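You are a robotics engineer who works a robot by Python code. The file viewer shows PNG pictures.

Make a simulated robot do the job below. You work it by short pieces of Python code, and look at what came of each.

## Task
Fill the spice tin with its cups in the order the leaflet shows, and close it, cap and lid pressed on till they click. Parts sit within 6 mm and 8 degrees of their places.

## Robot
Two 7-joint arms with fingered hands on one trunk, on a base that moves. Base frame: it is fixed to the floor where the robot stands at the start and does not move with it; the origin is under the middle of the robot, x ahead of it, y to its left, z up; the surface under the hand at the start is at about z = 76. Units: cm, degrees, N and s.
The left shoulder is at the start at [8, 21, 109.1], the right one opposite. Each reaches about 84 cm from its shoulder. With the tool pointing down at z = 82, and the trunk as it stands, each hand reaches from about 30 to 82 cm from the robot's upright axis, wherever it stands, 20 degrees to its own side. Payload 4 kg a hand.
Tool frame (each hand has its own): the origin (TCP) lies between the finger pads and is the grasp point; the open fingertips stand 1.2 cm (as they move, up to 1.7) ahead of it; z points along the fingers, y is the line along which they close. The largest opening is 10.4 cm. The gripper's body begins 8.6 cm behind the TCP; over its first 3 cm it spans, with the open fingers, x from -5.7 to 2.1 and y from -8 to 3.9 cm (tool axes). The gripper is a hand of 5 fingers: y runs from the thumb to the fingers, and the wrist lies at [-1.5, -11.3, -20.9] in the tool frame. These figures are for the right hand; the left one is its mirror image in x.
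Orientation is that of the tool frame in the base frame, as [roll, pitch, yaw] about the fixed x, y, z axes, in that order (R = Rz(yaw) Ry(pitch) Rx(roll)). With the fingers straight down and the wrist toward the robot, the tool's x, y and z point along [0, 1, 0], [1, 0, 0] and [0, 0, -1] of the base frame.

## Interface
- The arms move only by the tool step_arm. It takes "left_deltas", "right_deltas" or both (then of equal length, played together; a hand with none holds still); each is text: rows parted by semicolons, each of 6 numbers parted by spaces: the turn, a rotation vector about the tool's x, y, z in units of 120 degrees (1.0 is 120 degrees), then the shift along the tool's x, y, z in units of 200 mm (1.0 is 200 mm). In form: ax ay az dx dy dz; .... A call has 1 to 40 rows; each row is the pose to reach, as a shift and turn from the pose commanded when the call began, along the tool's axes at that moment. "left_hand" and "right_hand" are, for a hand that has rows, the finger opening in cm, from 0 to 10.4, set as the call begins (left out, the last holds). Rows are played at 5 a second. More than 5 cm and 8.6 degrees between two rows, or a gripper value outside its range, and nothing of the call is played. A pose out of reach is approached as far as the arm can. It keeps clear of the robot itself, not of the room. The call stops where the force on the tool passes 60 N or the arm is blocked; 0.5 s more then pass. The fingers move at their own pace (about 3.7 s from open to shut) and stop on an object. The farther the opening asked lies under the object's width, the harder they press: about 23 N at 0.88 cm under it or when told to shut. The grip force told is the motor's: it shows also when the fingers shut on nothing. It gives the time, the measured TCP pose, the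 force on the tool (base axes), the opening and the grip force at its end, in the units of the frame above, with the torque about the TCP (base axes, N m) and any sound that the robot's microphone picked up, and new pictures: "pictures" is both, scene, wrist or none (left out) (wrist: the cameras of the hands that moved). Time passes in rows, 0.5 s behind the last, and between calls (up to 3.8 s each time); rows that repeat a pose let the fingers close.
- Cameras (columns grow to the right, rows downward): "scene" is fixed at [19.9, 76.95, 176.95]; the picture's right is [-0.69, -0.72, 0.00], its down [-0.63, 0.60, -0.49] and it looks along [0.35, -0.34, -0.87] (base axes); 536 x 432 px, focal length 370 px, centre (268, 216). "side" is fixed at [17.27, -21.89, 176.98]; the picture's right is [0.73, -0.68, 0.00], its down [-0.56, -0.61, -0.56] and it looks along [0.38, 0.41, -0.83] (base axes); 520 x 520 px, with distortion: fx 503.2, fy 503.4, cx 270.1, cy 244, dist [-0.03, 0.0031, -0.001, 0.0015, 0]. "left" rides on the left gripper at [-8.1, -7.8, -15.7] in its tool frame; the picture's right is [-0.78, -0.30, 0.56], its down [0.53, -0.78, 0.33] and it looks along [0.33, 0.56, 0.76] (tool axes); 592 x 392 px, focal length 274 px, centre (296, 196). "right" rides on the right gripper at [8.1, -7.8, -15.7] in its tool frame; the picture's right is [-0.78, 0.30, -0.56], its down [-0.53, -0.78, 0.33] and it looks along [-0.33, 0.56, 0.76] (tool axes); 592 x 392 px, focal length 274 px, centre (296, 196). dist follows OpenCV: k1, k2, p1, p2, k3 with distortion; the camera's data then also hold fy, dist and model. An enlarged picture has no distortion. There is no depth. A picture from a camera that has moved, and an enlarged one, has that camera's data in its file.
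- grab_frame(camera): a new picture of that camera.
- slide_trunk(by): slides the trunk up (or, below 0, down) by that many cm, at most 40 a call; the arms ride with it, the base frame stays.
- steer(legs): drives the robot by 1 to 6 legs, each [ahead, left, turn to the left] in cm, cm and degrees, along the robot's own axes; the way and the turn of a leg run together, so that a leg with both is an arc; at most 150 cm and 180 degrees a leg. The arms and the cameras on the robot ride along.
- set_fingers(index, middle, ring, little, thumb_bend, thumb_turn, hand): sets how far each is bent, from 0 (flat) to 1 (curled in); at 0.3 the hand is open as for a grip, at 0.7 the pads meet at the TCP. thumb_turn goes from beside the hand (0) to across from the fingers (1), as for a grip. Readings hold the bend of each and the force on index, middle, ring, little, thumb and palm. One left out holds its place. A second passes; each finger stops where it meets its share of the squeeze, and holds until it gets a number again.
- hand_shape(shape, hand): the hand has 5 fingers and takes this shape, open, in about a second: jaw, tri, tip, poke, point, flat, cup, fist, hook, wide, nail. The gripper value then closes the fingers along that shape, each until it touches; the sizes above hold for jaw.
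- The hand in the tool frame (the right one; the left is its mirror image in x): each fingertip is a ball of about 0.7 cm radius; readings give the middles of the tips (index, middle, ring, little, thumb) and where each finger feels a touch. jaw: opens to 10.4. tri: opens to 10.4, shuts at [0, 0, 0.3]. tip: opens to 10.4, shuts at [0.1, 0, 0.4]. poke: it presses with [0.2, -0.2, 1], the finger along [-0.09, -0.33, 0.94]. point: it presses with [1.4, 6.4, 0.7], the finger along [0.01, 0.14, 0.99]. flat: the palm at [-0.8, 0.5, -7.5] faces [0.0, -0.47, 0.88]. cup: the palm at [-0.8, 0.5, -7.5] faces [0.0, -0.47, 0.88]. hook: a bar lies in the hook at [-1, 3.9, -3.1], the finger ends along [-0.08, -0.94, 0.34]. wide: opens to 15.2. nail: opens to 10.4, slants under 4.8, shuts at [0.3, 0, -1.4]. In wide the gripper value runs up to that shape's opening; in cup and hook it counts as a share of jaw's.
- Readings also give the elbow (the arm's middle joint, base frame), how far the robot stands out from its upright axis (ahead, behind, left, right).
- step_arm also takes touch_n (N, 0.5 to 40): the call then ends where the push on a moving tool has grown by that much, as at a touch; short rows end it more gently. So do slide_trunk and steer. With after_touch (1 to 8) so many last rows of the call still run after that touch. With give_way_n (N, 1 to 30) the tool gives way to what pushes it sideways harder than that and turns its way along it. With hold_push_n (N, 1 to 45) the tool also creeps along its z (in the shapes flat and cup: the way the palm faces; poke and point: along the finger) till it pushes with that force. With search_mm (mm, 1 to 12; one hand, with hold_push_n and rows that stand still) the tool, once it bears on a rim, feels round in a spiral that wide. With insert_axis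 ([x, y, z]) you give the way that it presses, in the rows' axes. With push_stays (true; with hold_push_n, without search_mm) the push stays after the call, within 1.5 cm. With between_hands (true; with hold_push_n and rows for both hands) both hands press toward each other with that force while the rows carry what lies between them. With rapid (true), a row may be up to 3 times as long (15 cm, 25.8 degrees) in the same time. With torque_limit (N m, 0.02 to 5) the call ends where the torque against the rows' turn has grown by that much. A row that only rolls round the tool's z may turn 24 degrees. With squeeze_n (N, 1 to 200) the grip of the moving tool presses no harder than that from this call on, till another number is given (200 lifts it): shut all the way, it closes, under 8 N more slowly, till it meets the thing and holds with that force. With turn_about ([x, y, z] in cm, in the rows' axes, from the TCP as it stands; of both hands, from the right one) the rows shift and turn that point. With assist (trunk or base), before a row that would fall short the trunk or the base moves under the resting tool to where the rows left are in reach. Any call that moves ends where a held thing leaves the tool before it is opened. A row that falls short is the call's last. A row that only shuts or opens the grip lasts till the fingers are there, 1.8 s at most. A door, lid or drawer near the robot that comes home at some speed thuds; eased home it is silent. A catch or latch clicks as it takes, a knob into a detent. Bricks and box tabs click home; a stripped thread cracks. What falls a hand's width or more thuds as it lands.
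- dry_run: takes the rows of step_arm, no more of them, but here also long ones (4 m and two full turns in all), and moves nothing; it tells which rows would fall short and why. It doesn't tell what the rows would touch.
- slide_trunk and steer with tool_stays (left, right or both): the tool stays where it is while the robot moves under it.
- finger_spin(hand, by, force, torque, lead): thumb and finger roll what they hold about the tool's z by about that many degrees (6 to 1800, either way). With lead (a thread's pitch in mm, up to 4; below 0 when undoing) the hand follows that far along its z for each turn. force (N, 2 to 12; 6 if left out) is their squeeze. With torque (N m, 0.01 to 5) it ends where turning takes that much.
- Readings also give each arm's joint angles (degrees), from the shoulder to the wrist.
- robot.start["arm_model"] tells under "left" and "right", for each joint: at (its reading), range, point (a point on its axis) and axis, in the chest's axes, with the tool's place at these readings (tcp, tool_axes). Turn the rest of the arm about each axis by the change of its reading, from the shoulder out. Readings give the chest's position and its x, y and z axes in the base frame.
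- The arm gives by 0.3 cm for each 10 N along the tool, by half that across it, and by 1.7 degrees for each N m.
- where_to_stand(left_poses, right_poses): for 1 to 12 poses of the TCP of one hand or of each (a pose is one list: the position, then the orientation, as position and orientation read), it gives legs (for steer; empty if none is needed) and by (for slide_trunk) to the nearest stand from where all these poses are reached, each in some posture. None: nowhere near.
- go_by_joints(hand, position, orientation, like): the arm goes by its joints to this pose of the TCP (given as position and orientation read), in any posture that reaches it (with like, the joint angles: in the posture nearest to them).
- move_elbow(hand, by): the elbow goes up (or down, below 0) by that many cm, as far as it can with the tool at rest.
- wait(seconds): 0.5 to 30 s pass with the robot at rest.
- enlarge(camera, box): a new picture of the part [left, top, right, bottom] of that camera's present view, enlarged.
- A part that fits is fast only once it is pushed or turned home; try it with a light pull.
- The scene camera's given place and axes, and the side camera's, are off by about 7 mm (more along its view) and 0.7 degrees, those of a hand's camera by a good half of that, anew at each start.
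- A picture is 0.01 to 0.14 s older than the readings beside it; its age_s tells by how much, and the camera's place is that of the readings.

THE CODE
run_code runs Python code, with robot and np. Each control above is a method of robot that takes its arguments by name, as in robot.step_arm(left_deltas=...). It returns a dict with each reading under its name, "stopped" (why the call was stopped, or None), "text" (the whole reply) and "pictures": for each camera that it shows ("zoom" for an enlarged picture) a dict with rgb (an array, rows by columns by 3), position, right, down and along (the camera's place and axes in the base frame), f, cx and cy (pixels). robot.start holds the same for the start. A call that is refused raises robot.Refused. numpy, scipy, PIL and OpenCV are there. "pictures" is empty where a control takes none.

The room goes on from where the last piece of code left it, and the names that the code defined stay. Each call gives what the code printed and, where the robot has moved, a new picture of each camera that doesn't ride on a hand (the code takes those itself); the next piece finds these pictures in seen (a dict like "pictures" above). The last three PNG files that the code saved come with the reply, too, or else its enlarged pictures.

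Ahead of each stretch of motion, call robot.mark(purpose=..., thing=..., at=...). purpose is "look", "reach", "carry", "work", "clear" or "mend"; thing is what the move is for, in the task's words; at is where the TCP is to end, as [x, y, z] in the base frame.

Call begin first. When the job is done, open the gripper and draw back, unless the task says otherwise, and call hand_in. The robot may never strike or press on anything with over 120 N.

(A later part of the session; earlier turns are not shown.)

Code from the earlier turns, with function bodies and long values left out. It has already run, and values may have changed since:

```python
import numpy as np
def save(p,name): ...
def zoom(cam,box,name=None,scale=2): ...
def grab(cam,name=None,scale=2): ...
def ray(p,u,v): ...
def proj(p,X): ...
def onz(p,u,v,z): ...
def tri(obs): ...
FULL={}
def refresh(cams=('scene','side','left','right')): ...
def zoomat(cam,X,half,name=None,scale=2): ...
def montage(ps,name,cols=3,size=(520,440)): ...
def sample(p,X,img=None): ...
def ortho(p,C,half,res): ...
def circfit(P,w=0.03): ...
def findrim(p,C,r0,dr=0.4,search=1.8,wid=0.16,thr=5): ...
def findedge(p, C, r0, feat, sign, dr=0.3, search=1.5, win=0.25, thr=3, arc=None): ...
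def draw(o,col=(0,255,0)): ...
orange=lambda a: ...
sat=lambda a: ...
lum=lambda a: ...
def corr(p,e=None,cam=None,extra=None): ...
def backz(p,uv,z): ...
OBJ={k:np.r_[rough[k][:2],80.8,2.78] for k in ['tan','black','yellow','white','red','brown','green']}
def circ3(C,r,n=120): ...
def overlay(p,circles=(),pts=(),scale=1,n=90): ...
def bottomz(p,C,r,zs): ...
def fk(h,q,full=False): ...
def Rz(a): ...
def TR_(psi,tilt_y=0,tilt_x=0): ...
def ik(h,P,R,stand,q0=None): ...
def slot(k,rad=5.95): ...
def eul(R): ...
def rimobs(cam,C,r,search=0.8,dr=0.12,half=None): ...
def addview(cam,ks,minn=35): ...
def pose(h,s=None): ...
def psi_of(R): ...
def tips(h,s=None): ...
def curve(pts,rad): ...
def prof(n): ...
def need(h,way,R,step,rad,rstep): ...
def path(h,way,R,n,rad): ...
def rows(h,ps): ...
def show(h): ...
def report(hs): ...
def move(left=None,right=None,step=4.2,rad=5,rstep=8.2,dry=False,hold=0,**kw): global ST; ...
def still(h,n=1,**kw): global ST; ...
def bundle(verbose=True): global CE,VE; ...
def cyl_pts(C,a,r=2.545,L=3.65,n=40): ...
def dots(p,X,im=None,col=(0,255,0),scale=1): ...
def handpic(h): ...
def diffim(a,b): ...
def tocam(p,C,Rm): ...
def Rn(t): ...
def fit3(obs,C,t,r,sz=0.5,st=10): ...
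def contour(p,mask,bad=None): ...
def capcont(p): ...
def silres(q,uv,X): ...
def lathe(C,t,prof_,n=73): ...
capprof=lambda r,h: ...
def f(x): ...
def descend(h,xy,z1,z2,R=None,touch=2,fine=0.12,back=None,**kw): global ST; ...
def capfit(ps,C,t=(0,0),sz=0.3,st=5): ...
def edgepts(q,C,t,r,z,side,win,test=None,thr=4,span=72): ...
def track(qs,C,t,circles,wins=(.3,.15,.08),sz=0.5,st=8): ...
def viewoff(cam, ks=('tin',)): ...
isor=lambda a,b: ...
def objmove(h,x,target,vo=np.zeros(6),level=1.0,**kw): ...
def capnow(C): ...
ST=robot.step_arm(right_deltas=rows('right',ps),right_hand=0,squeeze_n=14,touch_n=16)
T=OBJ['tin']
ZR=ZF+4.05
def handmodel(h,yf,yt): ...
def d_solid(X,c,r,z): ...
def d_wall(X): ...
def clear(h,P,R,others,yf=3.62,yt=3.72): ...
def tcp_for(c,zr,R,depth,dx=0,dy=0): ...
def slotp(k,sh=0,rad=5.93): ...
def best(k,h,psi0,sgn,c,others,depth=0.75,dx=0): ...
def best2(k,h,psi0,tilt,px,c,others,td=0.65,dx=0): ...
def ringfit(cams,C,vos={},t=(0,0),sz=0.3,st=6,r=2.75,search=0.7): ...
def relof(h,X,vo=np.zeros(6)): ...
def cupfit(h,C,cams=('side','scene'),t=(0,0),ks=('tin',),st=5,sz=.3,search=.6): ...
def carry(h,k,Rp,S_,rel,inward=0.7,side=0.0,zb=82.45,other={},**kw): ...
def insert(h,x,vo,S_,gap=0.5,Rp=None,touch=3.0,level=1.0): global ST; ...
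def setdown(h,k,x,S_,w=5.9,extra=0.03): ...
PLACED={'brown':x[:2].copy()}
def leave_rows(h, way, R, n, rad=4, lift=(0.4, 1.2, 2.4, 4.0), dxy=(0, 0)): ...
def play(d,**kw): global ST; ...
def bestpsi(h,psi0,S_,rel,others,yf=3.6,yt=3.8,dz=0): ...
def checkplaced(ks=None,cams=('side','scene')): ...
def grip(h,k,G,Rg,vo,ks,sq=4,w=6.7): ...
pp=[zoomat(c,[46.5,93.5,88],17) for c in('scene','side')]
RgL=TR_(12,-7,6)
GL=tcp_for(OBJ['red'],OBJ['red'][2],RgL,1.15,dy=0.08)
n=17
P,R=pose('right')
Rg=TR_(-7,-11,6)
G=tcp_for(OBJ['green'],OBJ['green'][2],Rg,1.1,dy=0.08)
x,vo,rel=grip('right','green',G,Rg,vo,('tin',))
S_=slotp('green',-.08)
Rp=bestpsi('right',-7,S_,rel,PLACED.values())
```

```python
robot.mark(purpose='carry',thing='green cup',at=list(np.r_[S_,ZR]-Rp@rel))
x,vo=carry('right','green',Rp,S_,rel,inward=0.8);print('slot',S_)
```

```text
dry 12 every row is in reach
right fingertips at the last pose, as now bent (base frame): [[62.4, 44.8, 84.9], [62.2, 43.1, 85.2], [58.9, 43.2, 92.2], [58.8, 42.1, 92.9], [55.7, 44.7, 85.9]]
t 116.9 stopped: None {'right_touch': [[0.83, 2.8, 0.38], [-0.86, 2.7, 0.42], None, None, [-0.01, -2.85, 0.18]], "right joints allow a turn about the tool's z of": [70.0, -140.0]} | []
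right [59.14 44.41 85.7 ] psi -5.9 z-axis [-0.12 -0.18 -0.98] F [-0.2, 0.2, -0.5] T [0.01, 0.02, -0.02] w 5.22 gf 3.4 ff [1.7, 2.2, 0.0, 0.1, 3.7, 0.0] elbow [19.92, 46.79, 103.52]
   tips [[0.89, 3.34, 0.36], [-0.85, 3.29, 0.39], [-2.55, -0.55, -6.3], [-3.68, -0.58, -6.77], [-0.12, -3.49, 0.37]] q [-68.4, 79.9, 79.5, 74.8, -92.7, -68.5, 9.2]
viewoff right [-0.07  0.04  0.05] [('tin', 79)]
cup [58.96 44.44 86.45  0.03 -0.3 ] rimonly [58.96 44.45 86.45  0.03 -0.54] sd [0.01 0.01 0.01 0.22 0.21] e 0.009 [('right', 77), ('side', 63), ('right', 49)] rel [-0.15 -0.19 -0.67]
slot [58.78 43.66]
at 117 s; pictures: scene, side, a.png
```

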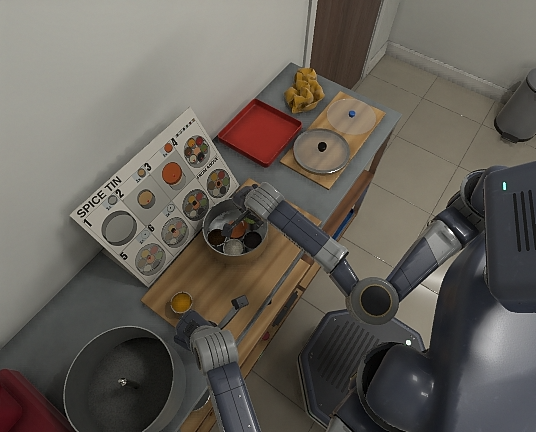

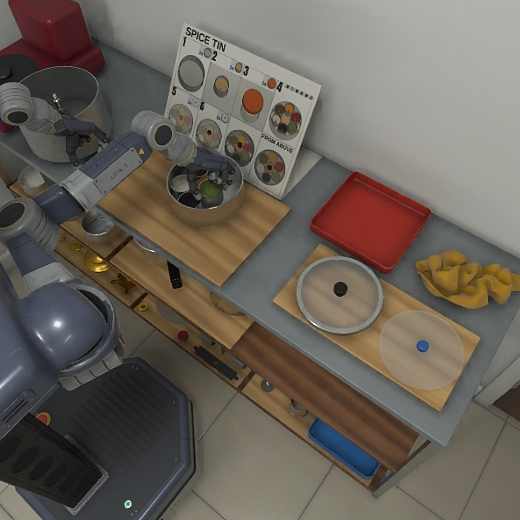

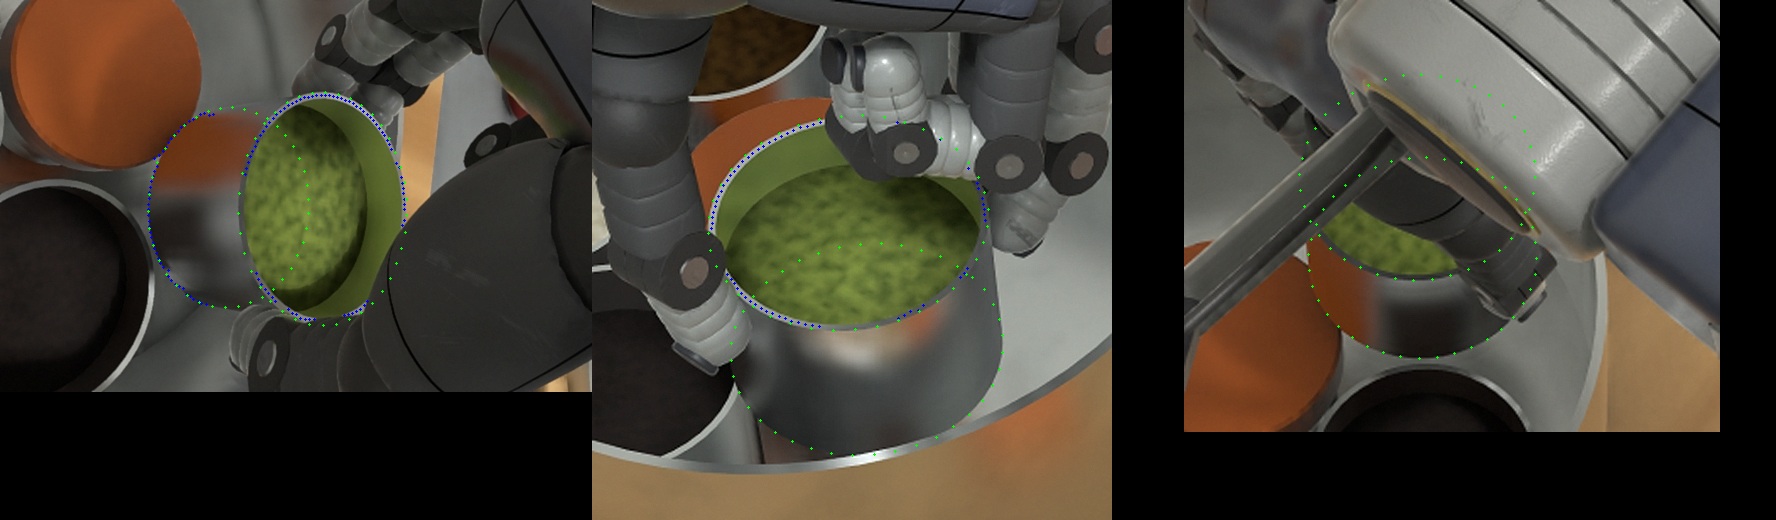

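```python
x,vo=insert('right',x,vo,slotp('green',.02,5.92));print('slot',S_, 'dist',np.linalg.norm(x[:2]-PLACED['black']))
```

```text
t 119.5 stopped: None {'right_touch': [[0.8, 2.81, 0.38], [-0.89, 2.64, 0.39], None, None, [-0.05, -2.79, 0.25]], "right joints allow a turn about the tool's z of": [80.0, -140.0]} | []
right [59.04 43.52 81.48] psi -5.9 z-axis [-0.12 -0.18 -0.98] F [-0.8, -0.2, -0.6] T [-0.03, 0.01, 0.01] w 5.21 gf 4.2 ff [1.7, 1.9, 0.0, 0.0, 3.6, 0.1] elbow [20.17, 46.02, 101.13]
   tips [[0.89, 3.34, 0.36], [-0.85, 3.29, 0.39], [-2.55, -0.55, -6.3], [-3.68, -0.58, -6.77], [-0.08, -3.36, 0.25]] q [-68.5, 74.8, 81.8, 75.3, -88.7, -64.9, 9.6]
viewoff right [-0.04  0.1   0.11] [('tin', 69)]
cup [59.   43.65 82.28 -0.32 -0.42] rimonly [59.   43.65 82.28 -0.42 -0.51] sd [0.01 0.01 0.01 0.34 0.32] e 0.007 [('right', 76), ('side', 52), ('scene', 25), ('right', 18)] rel [-0.1  -0.08 -0.69]
slot [58.78 43.66] dist 6.077984764816708
at 120 s; pictures: scene, side, a.png
```

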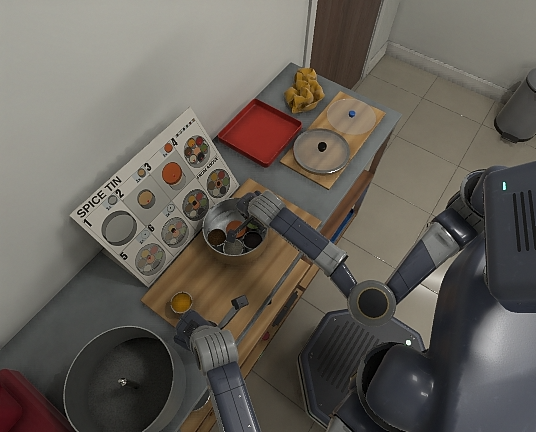

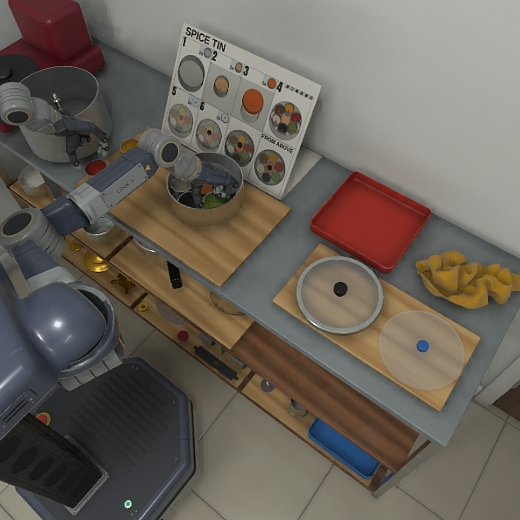

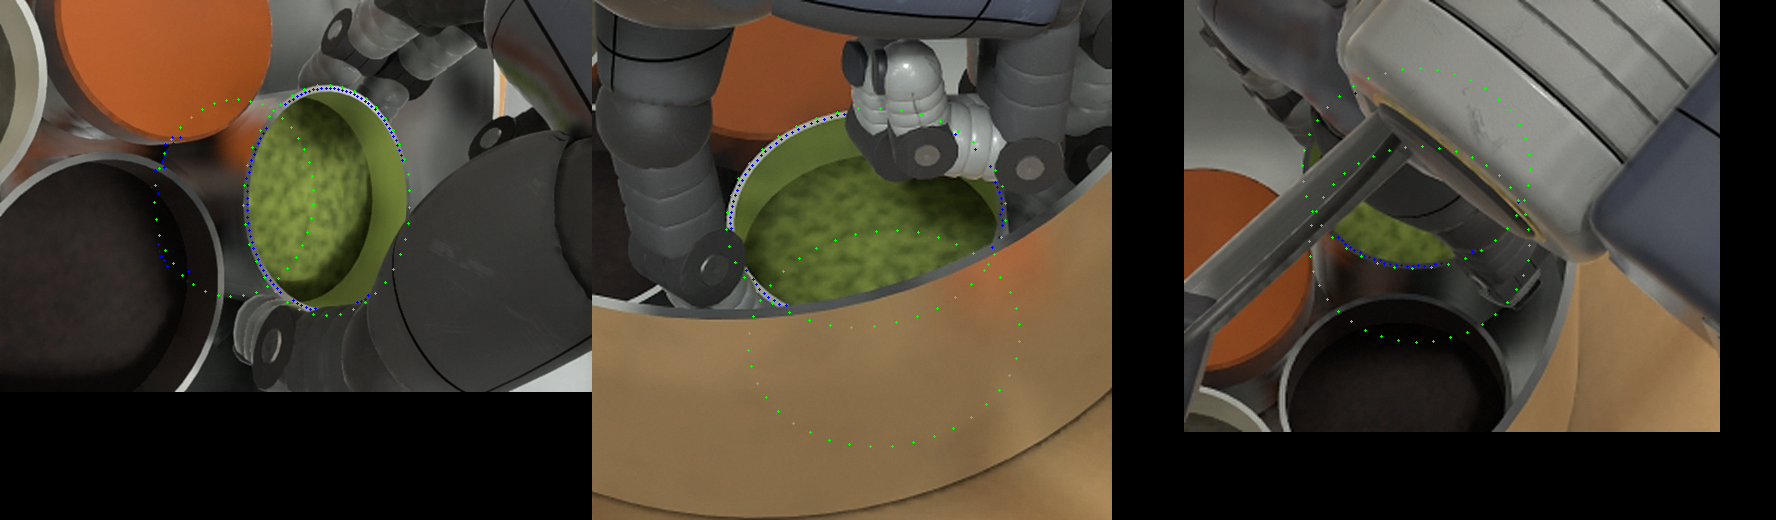

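```python
x,vo=setdown('right','green',x,S_,extra=0.03);print('slot',S_)
PLACED['green']=x[:2].copy()
```

```text
d [-0.24 -0.01 -0.54]
t 120.6 stopped: None {'right_touch': [[0.8, 2.83, 0.46], [-0.78, 2.69, 0.46], None, None, [0.12, -2.77, 0.25]], "right joints allow a turn about the tool's z of": [80.0, -140.0]} | []
right [58.79 43.68 81.18] psi -5.9 z-axis [-0.12 -0.18 -0.98] F [-0.1, -0.1, -0.4] T [-0.01, 0.02, -0.01] w 5.21 gf 4.2 ff [1.8, 2.0, 0.0, 0.1, 3.4, 0.0] elbow [19.81, 46.09, 100.52]
   tips [[0.89, 3.34, 0.36], [-0.85, 3.29, 0.39], [-2.55, -0.55, -6.3], [-3.68, -0.58, -6.77], [-0.08, -3.36, 0.25]] q [-69.2, 74.2, 82.2, 75.9, -88.2, -64.5, 9.7]
t 121.7 stopped: None {'left_mean force': [-0.11, -0.06, 0.13], 'right_mean force': [0.28, -0.17, 0.14], "right joints allow a turn about the tool's z of": [80.0, -140.0]} | []
right [58.78 43.68 81.17] psi -5.9 z-axis [-0.12 -0.18 -0.98] F [0.3, -0.9, 0.0] T [0.02, -0.02, 0.0] w 5.87 gf 0.0 ff [0.0, 0.1, 0.0, 0.1, 0.0, 0.0] elbow [19.81, 46.09, 100.52]
   tips [[0.89, 3.56, 0.37], [-0.83, 3.63, 0.45], [-2.53, -0.57, -5.94], [-3.7, -0.88, -6.38], [0.02, -3.84, 0.34]] q [-69.1, 74.2, 82.2, 75.9, -88.2, -64.6, 9.7]
viewoff right [ 0.01  0.06 -0.07] [('tin', 61)]
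cup [58.67 43.63 81.76  0.11 -0.23] rimonly [58.67 43.63 81.76 -0.01 -0.25] sd [0.01 0.01 0.02 0.35 0.37] e 0.006 [('right', 70), ('side', 47), ('scene', 20), ('right', 21)] rel [-0.24 -0.18 -0.61]
slot [58.78 43.66]
at 122 s; pictures: scene, side, a.png
```

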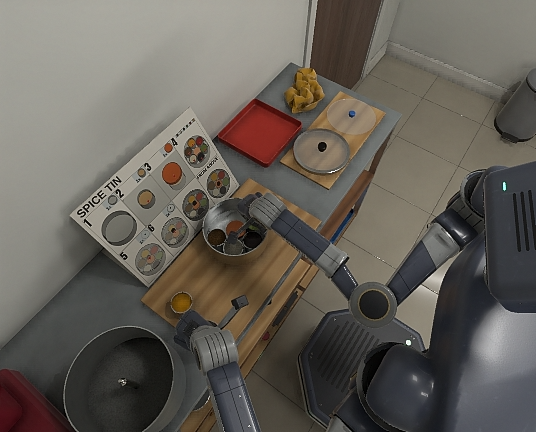

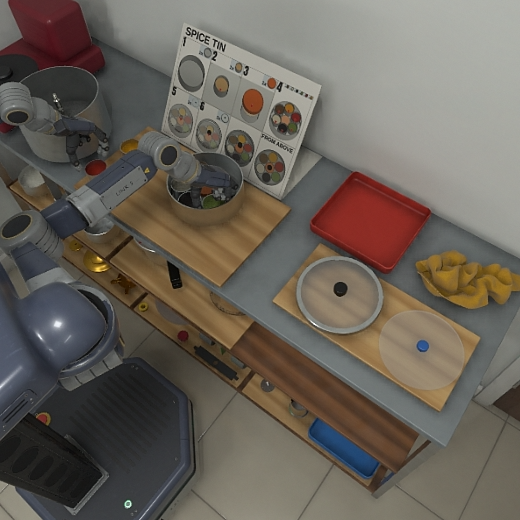

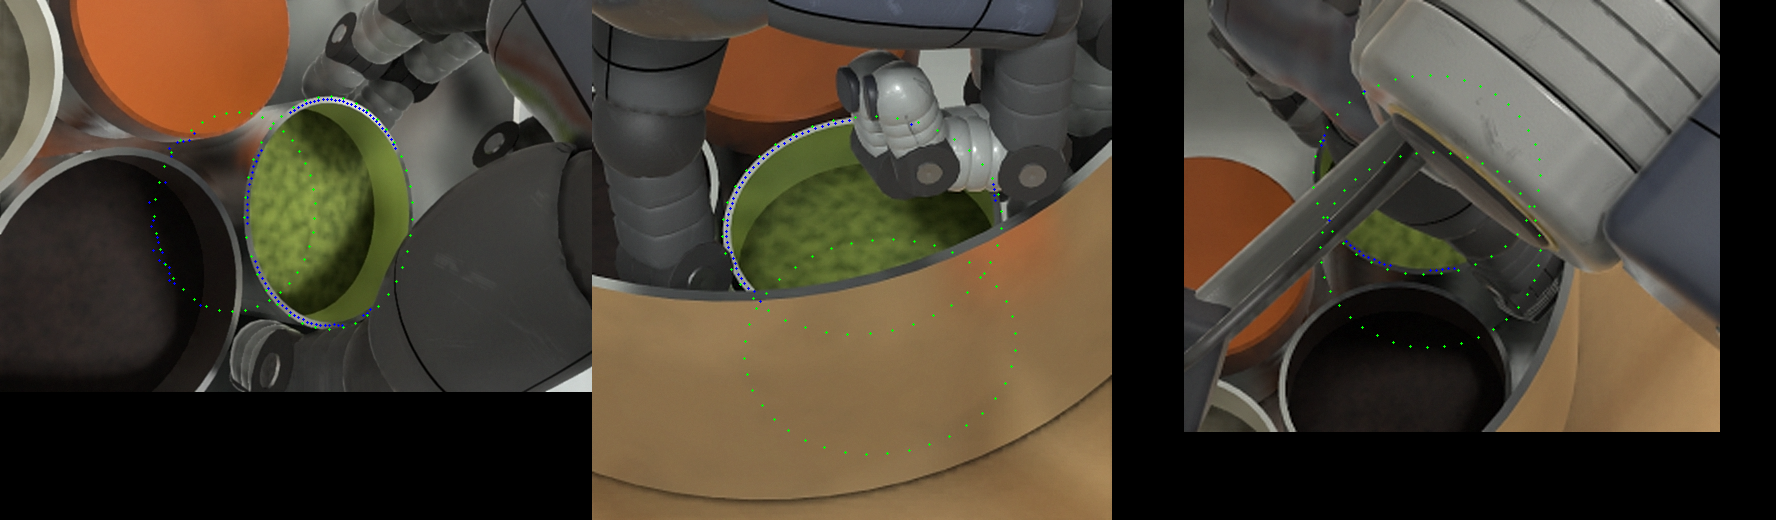

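```python
voL=viewoff('left',('red','yellow','tin'))
P,R=pose('left');print('true',P+voL[:3],'G',GL)
robot.mark(purpose='reach',thing='red cup',at=list(GL))
I_=OBJ['inner'];PL,RL=pose('left')
P,R=pose('right');n=22
play({'right':leave_rows('right',[[P[0],P[1],90],[I_[0],I_[1],90],[I_[0],I_[1],84]],TR_(-25),n,rad=4.5,dxy=(0,.3)),'left':[(PL,RL)]*(n-6)+path('left',[GL-voL[:3]],RgL,6,4)},left_hand=6.8)
voL=viewoff('left',('red','yellow','tin'))
P,R=pose('left');print('true',P+voL[:3],'G',GL)
checkplaced();refresh()
montage([FULL['right'],FULL['left'],zoomat('scene',T[:3],11)],'b.png')
```

```text
viewoff left [ 0.01 -0.    0.04] [('red', 86), ('yellow', 110)]
true [44.01 73.57 84.71] G [44.01 73.44 80.58]
right max step 3.94 1.5
left max step 1.08 0.1
t 127.2 stopped: None {"left joints allow a turn about the tool's z of": [190.0, -140.0], "right joints allow a turn about the tool's z of": [90.0, -70.0]} | []
right [ 68.21 -12.85  84.06] psi -24.8 z-axis [ 0. -0. -1.] F [0.0, -0.4, -0.3] T [-0.02, -0.03, 0.02] w 5.88 gf 0.1 ff [0.0, 0.1, 0.0, 0.1, 0.0, 0.0] elbow [46.33, 18.68, 107.13]
   tips [[0.89, 3.56, 0.37], [-0.83, 3.63, 0.45], [-2.41, -0.73, -5.65], [-3.67, -0.74, -6.23], [0.02, -3.84, 0.34]] q [11.7, 86.0, 92.5, 63.6, -60.2, -59.1, -49.3]
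left [43.93 73.43 80.46] psi 11.0 z-axis [-0.08 -0.14 -0.99] F [-0.8, -0.7, 0.7] T [0.01, -0.02, 0.04] w 6.73 gf 0.0 ff [0.0, 0.0, 0.1, 0.0, 0.1, 0.0] elbow [7.2, 88.59, 104.83]
   tips [[-0.92, 4.0, 0.37], [0.94, 4.14, 0.39], [2.43, -0.66, -5.56], [3.6, -0.79, -6.15], [0.03, -4.17, 0.25]] q [80.5, 81.5, -99.8, 110.8, 64.6, -54.8, 40.7]
viewoff left [ 0.06 -0.06 -0.  ] [('red', 53), ('yellow', 120)]
true [43.99 73.37 80.46] G [44.01 73.44 80.58]
brown [('side', array([62.73, 54.94]), 112), ('scene', array([62.73, 54.92]), 86)] err [-0.06  0.1 ]
white [('side', array([56.94, 53.75]), 67), ('scene', array([56.94, 53.75]), 76)] err [-0.02  0.01]
black [('side', array([54.96, 48.2 ]), 81), ('scene', array([54.96, 48.19]), 93)] err [-0.03  0.05]
green [('side', array([58.68, 43.64]), 55), ('scene', array([58.68, 43.63]), 117)] err [-0.16  0.  ]
at 127 s; pictures: scene, side, b.png
```

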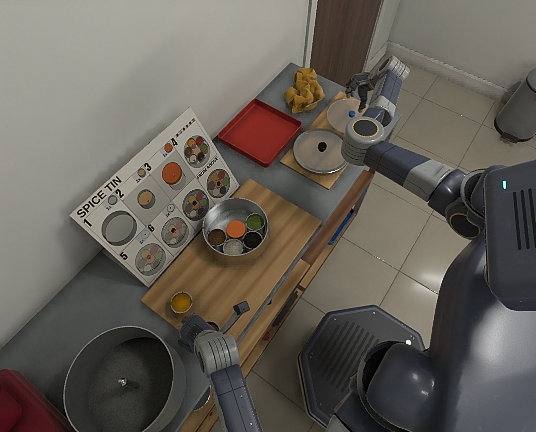

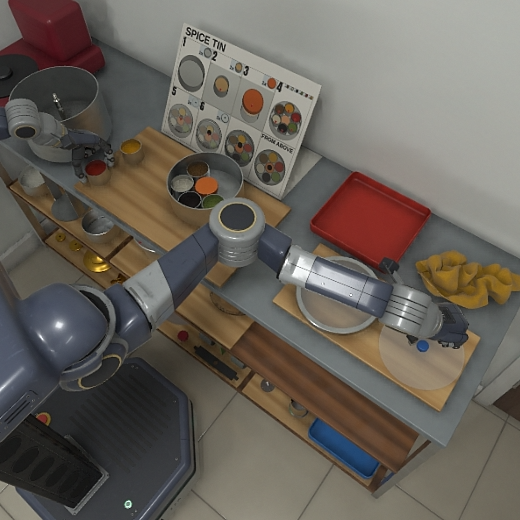

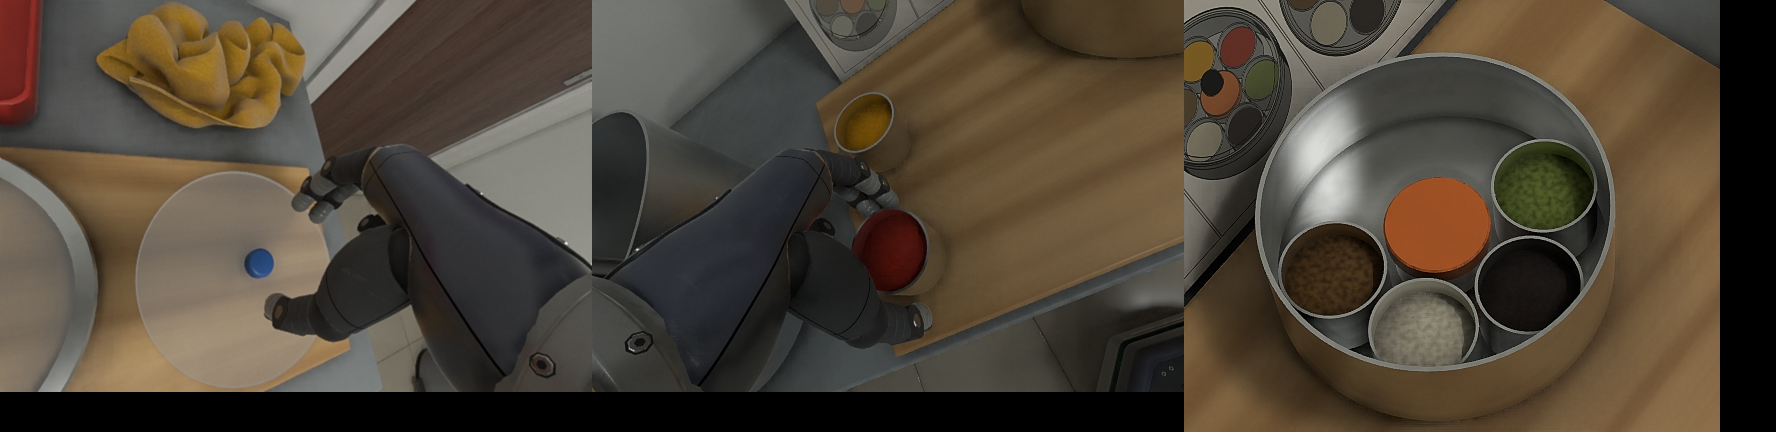

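```python
still('left',1,left_hand=0,squeeze_n=4)
x,vo=cupfit('left',OBJ['red'],ks=('yellow',),st=1);rel=relof('left',x,vo)
S_=slotp('red',-.17)
Rp=bestpsi('left',53,S_,rel,PLACED.values())
ff=ST['left_finger forces']
assert min(ff[0],ff[1])>0.9 and ff[4]>2.5 and abs(rel[0])<.4 and abs(rel[1])<.5 and -1.1<rel[2]<-.45
robot.mark(purpose='carry',thing='red cup',at=list(np.r_[S_,ZR]-Rp@rel))
x,vo=carry('left','red',Rp,S_,rel,inward=0.8);print('slot',S_)
```

```text
t 128.7 stopped: None {'left_mean force': [-0.19, 0.08, -0.01], 'left_touch': [[-0.86, 2.62, 0.51], [0.82, 2.76, 0.53], None, None, [0.15, -2.92, 0.19]], 'right_mean force': [-0.08, -0.1, 0.26], "left joints allow a turn about the tool's z of": [190.0, -140.0]} | []
left [43.93 73.44 80.47] psi 11.1 z-axis [-0.07 -0.14 -0.99] F [-0.6, -1.0, 0.3] T [-0.02, -0.03, 0.02] w 5.13 gf 4.2 ff [2.1, 1.7, 0.0, 0.0, 3.5, 0.1] elbow [7.2, 88.59, 104.83]
   tips [[-0.84, 3.23, 0.3], [0.92, 3.32, 0.41], [2.31, -0.66, -6.14], [3.6, -0.72, -6.58], [-0.05, -3.45, 0.26]] q [80.5, 81.5, -99.8, 110.9, 64.6, -54.8, 40.7]
viewoff left [ 0.03 -0.01 -0.04] [('yellow', 120)]
cup [43.73 73.43 81.3  -0.06 -0.12] rimonly [43.73 73.43 81.29 -0.4  -0.46] sd [0.01 0.01 0.03 0.33 0.23] e 0.008 [('left', 42), ('side', 20), ('scene', 34), ('left', 46)] rel [-0.06 -0.32 -0.84]
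best psi 51.0 [0.8  0.32 4.88 2.05 0.3 ]
dry 19 every row is in reach
left fingertips at the last pose, as now bent (base frame): [[67.1, 47.3, 85.0], [65.7, 48.4, 84.8], [61.9, 47.3, 91.4], [60.8, 48.0, 91.8], [62.2, 42.6, 85.7]]
t 133.4 stopped: None {'left_touch': [[-0.82, 2.56, 0.51], [0.8, 2.7, 0.48], None, None, [0.1, -2.95, 0.2]], "left joints allow a turn about the tool's z of": [160.0, -50.0]} | []
left [64.38 45.38 85.65] psi 51.3 z-axis [ 0.03 -0.16 -0.99] F [0.5, -0.8, -0.5] T [-0.02, 0.0, 0.01] w 5.07 gf 3.7 ff [2.3, 1.8, 0.0, 0.0, 4.1, 0.0] elbow [38.12, 65.58, 109.72]
   tips [[-0.84, 3.23, 0.3], [0.92, 3.32, 0.41], [2.48, -0.56, -6.18], [3.6, -0.65, -6.77], [-0.05, -3.45, 0.26]] q [-0.7, 91.3, -95.6, 61.6, 61.8, -87.7, 108.3]
viewoff left [-0.04  0.01 -0.03] [('tin', 45)]
cup [64.27 45.28 86.48  0.95  0.21] rimonly [64.28 45.27 86.49  0.63  0.5 ] sd [0.01 0.01 0.02 0.24 0.2 ] e 0.009 [('left', 54), ('side', 56), ('scene', 26), ('left', 45)] rel [-0.12 -0.22 -0.84]
slot [64.55 44.62]
at 133 s; pictures: scene, side, a.png
```

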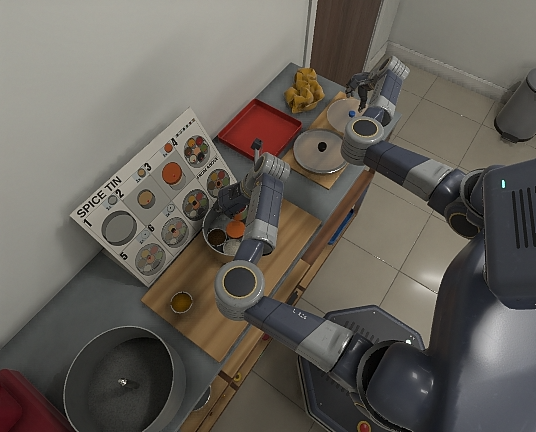

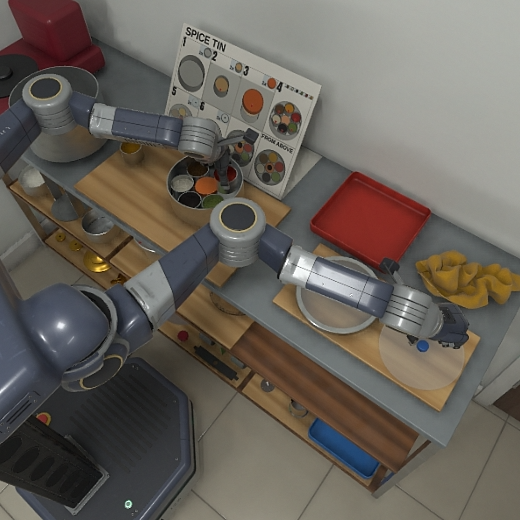

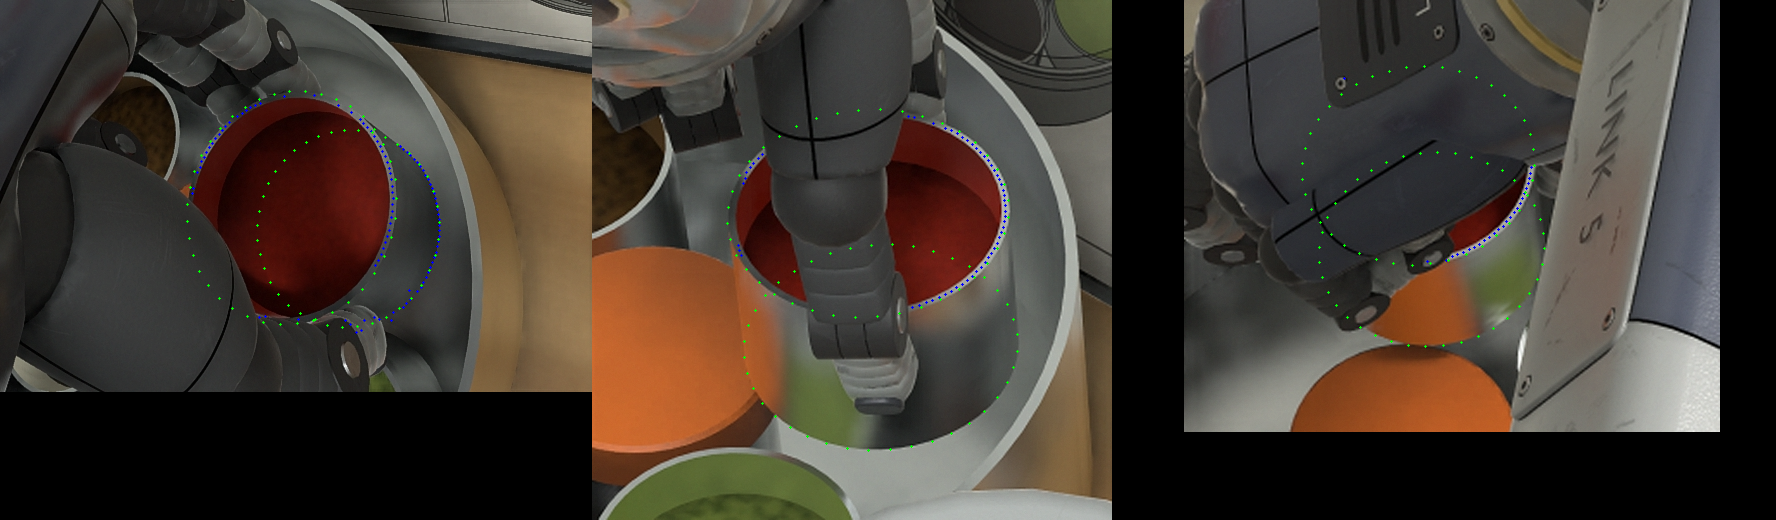

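```python
S_=slotp('red',-.15,5.95)
x,vo=insert('left',x,vo,slotp('red',-.12,5.95),level=.7,Rp=Rz(1)@Rp);print('slot',S_, 'dist',np.linalg.norm(x[:2]-PLACED['green']))
```

```text
t 136.0 stopped: None {'left_touch': [[-0.78, 2.6, 0.5], [0.81, 2.71, 0.5], None, None, [0.1, -2.9, 0.23]], "left joints allow a turn about the tool's z of": [80.0, -50.0]} | []
left [64.75 44.94 81.36] psi 51.9 z-axis [ 0.04 -0.15 -0.99] F [0.1, 0.4, -0.9] T [-0.02, 0.0, 0.01] w 5.07 gf 3.6 ff [2.3, 1.8, 0.0, 0.0, 4.1, 0.1] elbow [38.54, 65.15, 107.13]
   tips [[-0.84, 3.23, 0.3], [0.92, 3.32, 0.41], [2.48, -0.56, -6.18], [3.6, -0.65, -6.77], [-0.05, -3.45, 0.26]] q [-2.4, 86.4, -97.1, 59.2, 57.9, -84.4, 110.5]
viewoff left [ 0.04  0.1  -0.02] [('tin', 32)]
cup [64.6  44.79 82.34  0.53  0.4 ] rimonly [64.6  44.79 82.34  0.5   0.45] sd [0.01 0.01 0.02 0.33 0.33] e 0.004 [('left', 47), ('side', 56), ('scene', 21), ('left', 13)] rel [-0.13 -0.4  -0.96]
slot [64.58 44.62] dist 6.034351789130479
at 136 s; pictures: scene, side, a.png
```

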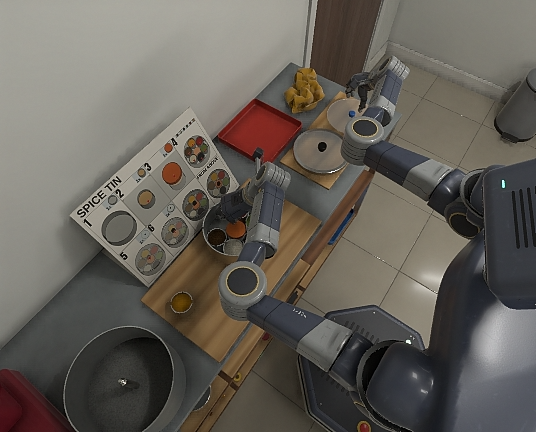

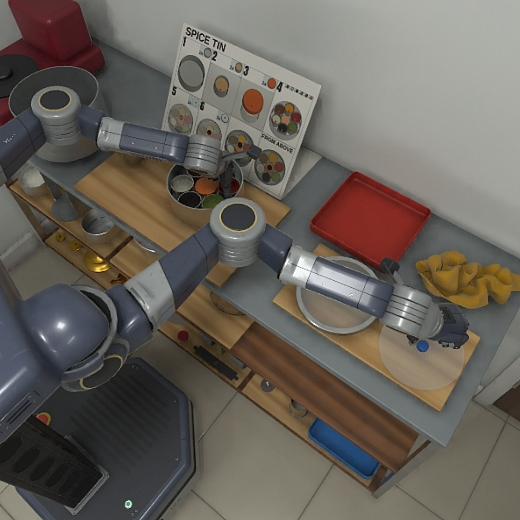

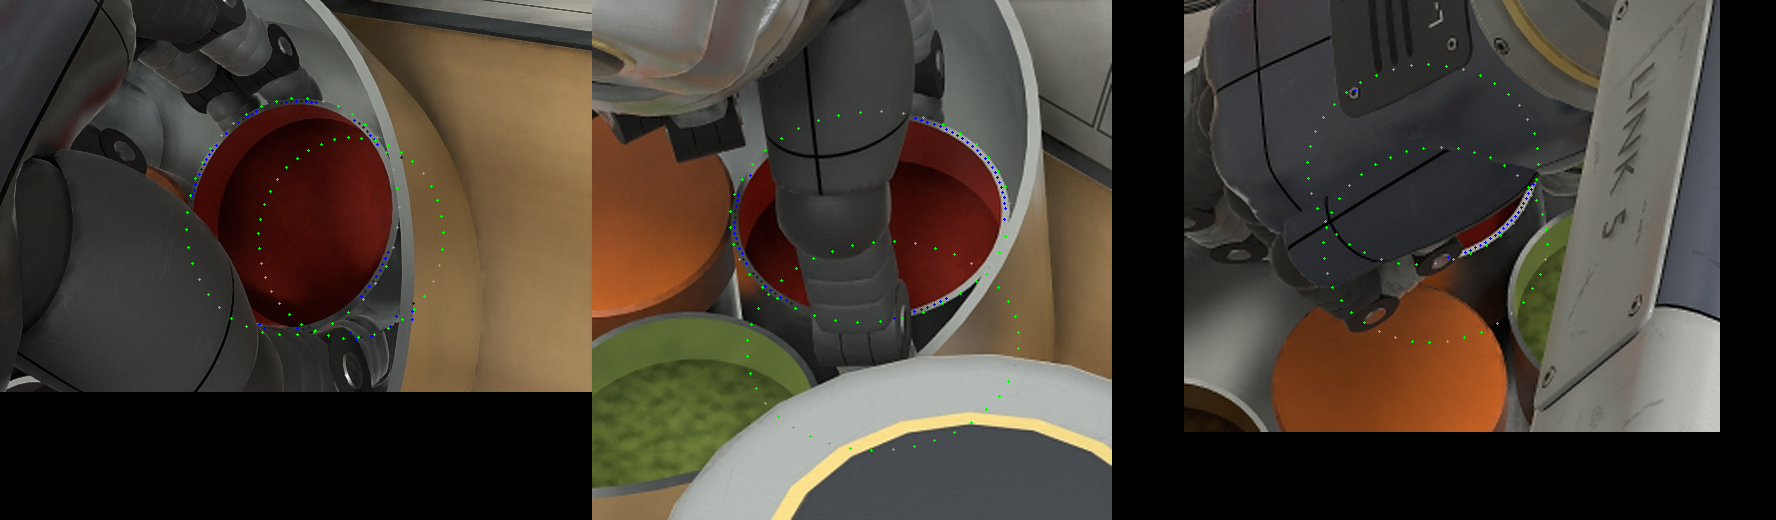

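```python
x,vo=setdown('left','red',x,S_+[0.02,0.03],extra=0.03);print('slot',S_)
PLACED['red']=x[:2].copy()
SY=slotp('yellow',0,5.97);res=[]
import functools
handmodel=functools.lru_cache(None)(handmodel)
for tilt in (-10,-5,0,5,10):
  for px in (-6,-3,0,3):
    for dx in (0,-.2,-.35):
      for p in np.arange(-90,-55,2.):
        R=TR_(p,tilt,px);tp=np.array([[-.88,3.25,.38],[.88,3.25,.38],[0,-3.45,.3]])@R.T
        P=tcp_for(SY,ZR,R,0,dx,-0.12);P[2]=ZR-0.45-tp[:,2].max()
        for dz in np.arange(0,2.2,.1):
            cl=clear('left',P+[0,0,dz],R,PLACED.values(),3.55,3.72)
            if cl.min()>=0: res.append((round(dz,1),tilt,px,dx,p,cl));break
res.sort(key=lambda a:(a[0],-a[5].min()))
for dx in (0,-.2,-.35):
    for r in [r for r in res if r[3]==dx][:5]: print(r)
```

```text
d [ 0.02 -0.12 -0.6 ]
t 137.0 stopped: None {'left_touch': [[-0.75, 2.52, 0.5], [0.79, 2.69, 0.5], None, None, [0.07, -2.92, 0.21]], "left joints allow a turn about the tool's z of": [80.0, -50.0]} | []
left [64.69 44.67 80.89] psi 51.9 z-axis [ 0.04 -0.15 -0.99] F [0.3, -0.1, 0.7] T [-0.01, -0.05, 0.0] w 5.07 gf 4.3 ff [2.3, 1.8, 0.1, 0.0, 4.1, 0.0] elbow [38.3, 64.65, 107.64]
   tips [[-0.84, 3.23, 0.3], [0.93, 3.19, 0.38], [2.48, -0.56, -6.18], [3.6, -0.65, -6.77], [-0.05, -3.45, 0.26]] q [-2.8, 86.1, -98.3, 58.8, 58.3, -83.5, 111.1]
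t 138.3 stopped: None {'left_mean force': [-0.23, 0.13, -0.05], 'right_mean force': [-0.04, -0.27, 0.03], "left joints allow a turn about the tool's z of": [80.0, -50.0]} | []
left [64.69 44.66 80.87] psi 51.9 z-axis [ 0.04 -0.15 -0.99] F [-0.2, 1.0, 0.4] T [-0.01, 0.02, 0.0] w 5.84 gf 0.0 ff [0.2, 0.1, 0.0, 0.0, 0.0, 0.0] elbow [38.54, 64.51, 107.26]
   tips [[-0.91, 3.55, 0.39], [0.88, 3.74, 0.39], [2.45, -0.64, -5.6], [3.65, -0.66, -6.49], [0.02, -3.73, 0.29]] q [-2.8, 86.1, -98.3, 58.8, 58.3, -83.5, 111.2]
viewoff left [-0.04  0.04 -0.09] [('tin', 34)]
cup [64.56 44.63 81.77  0.04  0.1 ] rimonly [64.56 44.63 81.77  0.04  0.16] sd [0.01 0.01 0.02 0.32 0.42] e 0.005 [('left', 47), ('side', 42), ('scene', 21), ('left', 10)] rel [-0.1  -0.2  -0.98]
slot [64.58 44.62]
(np.float64(1.2), -5, -6, 0, np.float64(-86.0), array([0.44, 0.03, 1.14, 0.02, 0.24]))
(np.float64(1.2), -5, -6, 0, np.float64(-84.0), array([0.33, 0.14, 1.14, 0.02, 0.12]))
(np.float64(1.2), 0, -6, 0, np.float64(-88.0), array([0.69, 0.07, 1.51, 0.02, 0.39]))
(np.float64(1.2), 0, -6, 0, np.float64(-86.0), array([0.58, 0.19, 1.5 , 0.02, 0.27]))
(np.float64(1.2), 0, -6, 0, np.float64(-84.0), array([0.47, 0.31, 1.49, 0.02, 0.15]))
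(np.float64(1.2), -5, -6, -0.2, np.float64(-82.0), array([0.05, 0.1 , 1.14, 0.02, 0.19]))
(np.float64(1.2), 0, -6, -0.2, np.float64(-80.0), array([0.08, 0.39, 1.46, 0.02, 0.11]))
(np.float64(1.2), 0, -6, -0.2, np.float64(-86.0), array([0.4 , 0.04, 1.47, 0.02, 0.46]))
(np.float64(1.2), 0, -6, -0.2, np.float64(-84.0), array([0.29, 0.16, 1.46, 0.02, 0.34]))
(np.float64(1.2), 0, -6, -0.2, np.float64(-82.0), array([0.18, 0.28, 1.46, 0.02, 0.22]))
(np.float64(1.2), 0, -6, -0.35, np.float64(-82.0), array([0.05, 0.16, 1.45, 0.02, 0.35]))
(np.float64(1.2), 0, -6, -0.35, np.float64(-84.0), array([0.16, 0.04, 1.45, 0.02, 0.47]))
(np.float64(1.2), 0, -3, -0.35, np.float64(-82.0), array([0.01, 0.23, 1.53, 0.01, 0.44]))
(np.float64(1.2), 0, -3, -0.35, np.float64(-86.0), array([0.23, 0.01, 1.53, 0.01, 0.67]))
(np.float64(1.2), 0, -3, -0.35, np.float64(-84.0), array([0.12, 0.12, 1.53, 0.01, 0.56]))
at 138 s; pictures: scene, side, a.png
```

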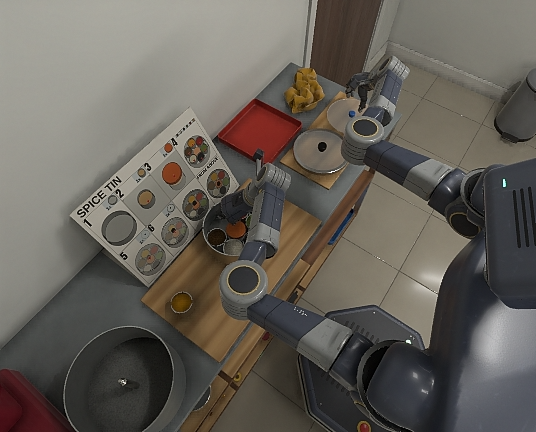

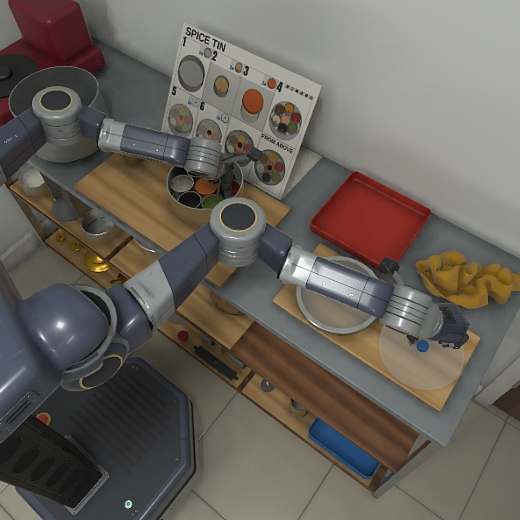

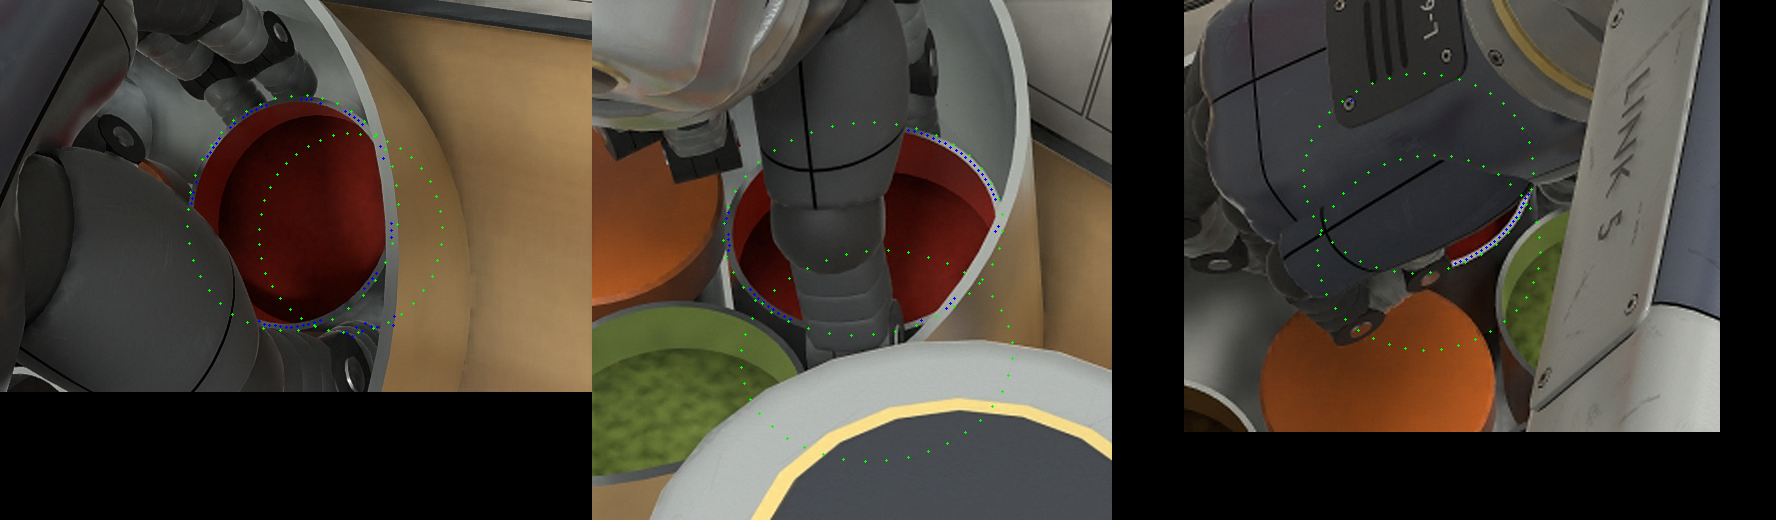

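```python
k='yellow';Rg=TR_(3,0,-1.5);G=tcp_for(OBJ[k],OBJ[k][2],Rg,0.58,dy=0.12)
robot.mark(purpose='reach',thing='yellow cup',at=list(G))
P,R=pose('left');n=18
play({'left':leave_rows('left',[[P[0]-.3,P[1]+.3,89.5],[G[0],G[1],89.5],G+[0,0,3.6]],Rg,n,rad=3.5,dxy=(-.25,.25))})
vo=viewoff('left',('yellow','tin'))
P,R=pose('left');print('true',P+vo[:3],'G',G)
checkplaced()
montage([FULL['left'],zoomat('side',T[:3],11),zoomat('scene',T[:3],11)],'b.png')
Rp=TR_(-85,0,-1.5);E=tcp_for(SY,ZR,Rp,.58)
print(robot.dry_run(left_deltas=rows('left',[(E+[0,0,9],Rp),(E+[0,0,1],Rp)]))['text'])
```

```text
left max step 2.97 4.4
t 142.9 stopped: None {"left joints allow a turn about the tool's z of": [140.0, -170.0]} | []
left [54.86 73.52 84.67] psi 3.0 z-axis [ 0.02  0.01 -1.  ] F [-0.1, 0.3, -0.6] T [-0.03, 0.03, 0.02] w 5.84 gf 0.1 ff [0.0, 0.0, 0.0, 0.0, 0.0, 0.1] elbow [16.43, 88.43, 109.09]
   tips [[-0.91, 3.55, 0.39], [0.88, 3.74, 0.39], [2.56, -0.73, -5.47], [3.76, -0.83, -6.19], [0.02, -3.73, 0.29]] q [62.7, 89.5, -97.0, 96.1, 67.0, -49.7, 35.7]
viewoff left [-0.04  0.07  0.04] [('yellow', 89), ('tin', 24)]
true [54.82 73.59 84.71] G [54.78 73.64 81.14]
brown [('side', array([62.73, 54.94]), 113), ('scene', array([62.73, 54.92]), 90)] err [-0.06  0.1 ]
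white [('side', array([56.94, 53.75]), 71), ('scene', array([56.94, 53.75]), 75)] err [-0.02  0.01]
black [('side', array([54.96, 48.2 ]), 81), ('scene', array([54.96, 48.19]), 93)] err [-0.03  0.05]
green [('side', array([58.68, 43.63]), 63), ('scene', array([58.69, 43.63]), 115)] err [-0.16  0.  ]
red [('side', array([64.57, 44.62]), 94), ('scene', array([64.57, 44.61]), 118)] err [-0.11 -0.1 ]
every row is in reach
left fingertips at the last pose, as now bent (base frame): [[66.1, 46.8, 82.4], [67.9, 46.8, 82.4], [69.0, 51.5, 88.1], [70.2, 51.7, 88.7], [66.3, 54.2, 82.3]]
at 143 s; pictures: scene, side, b.png
```

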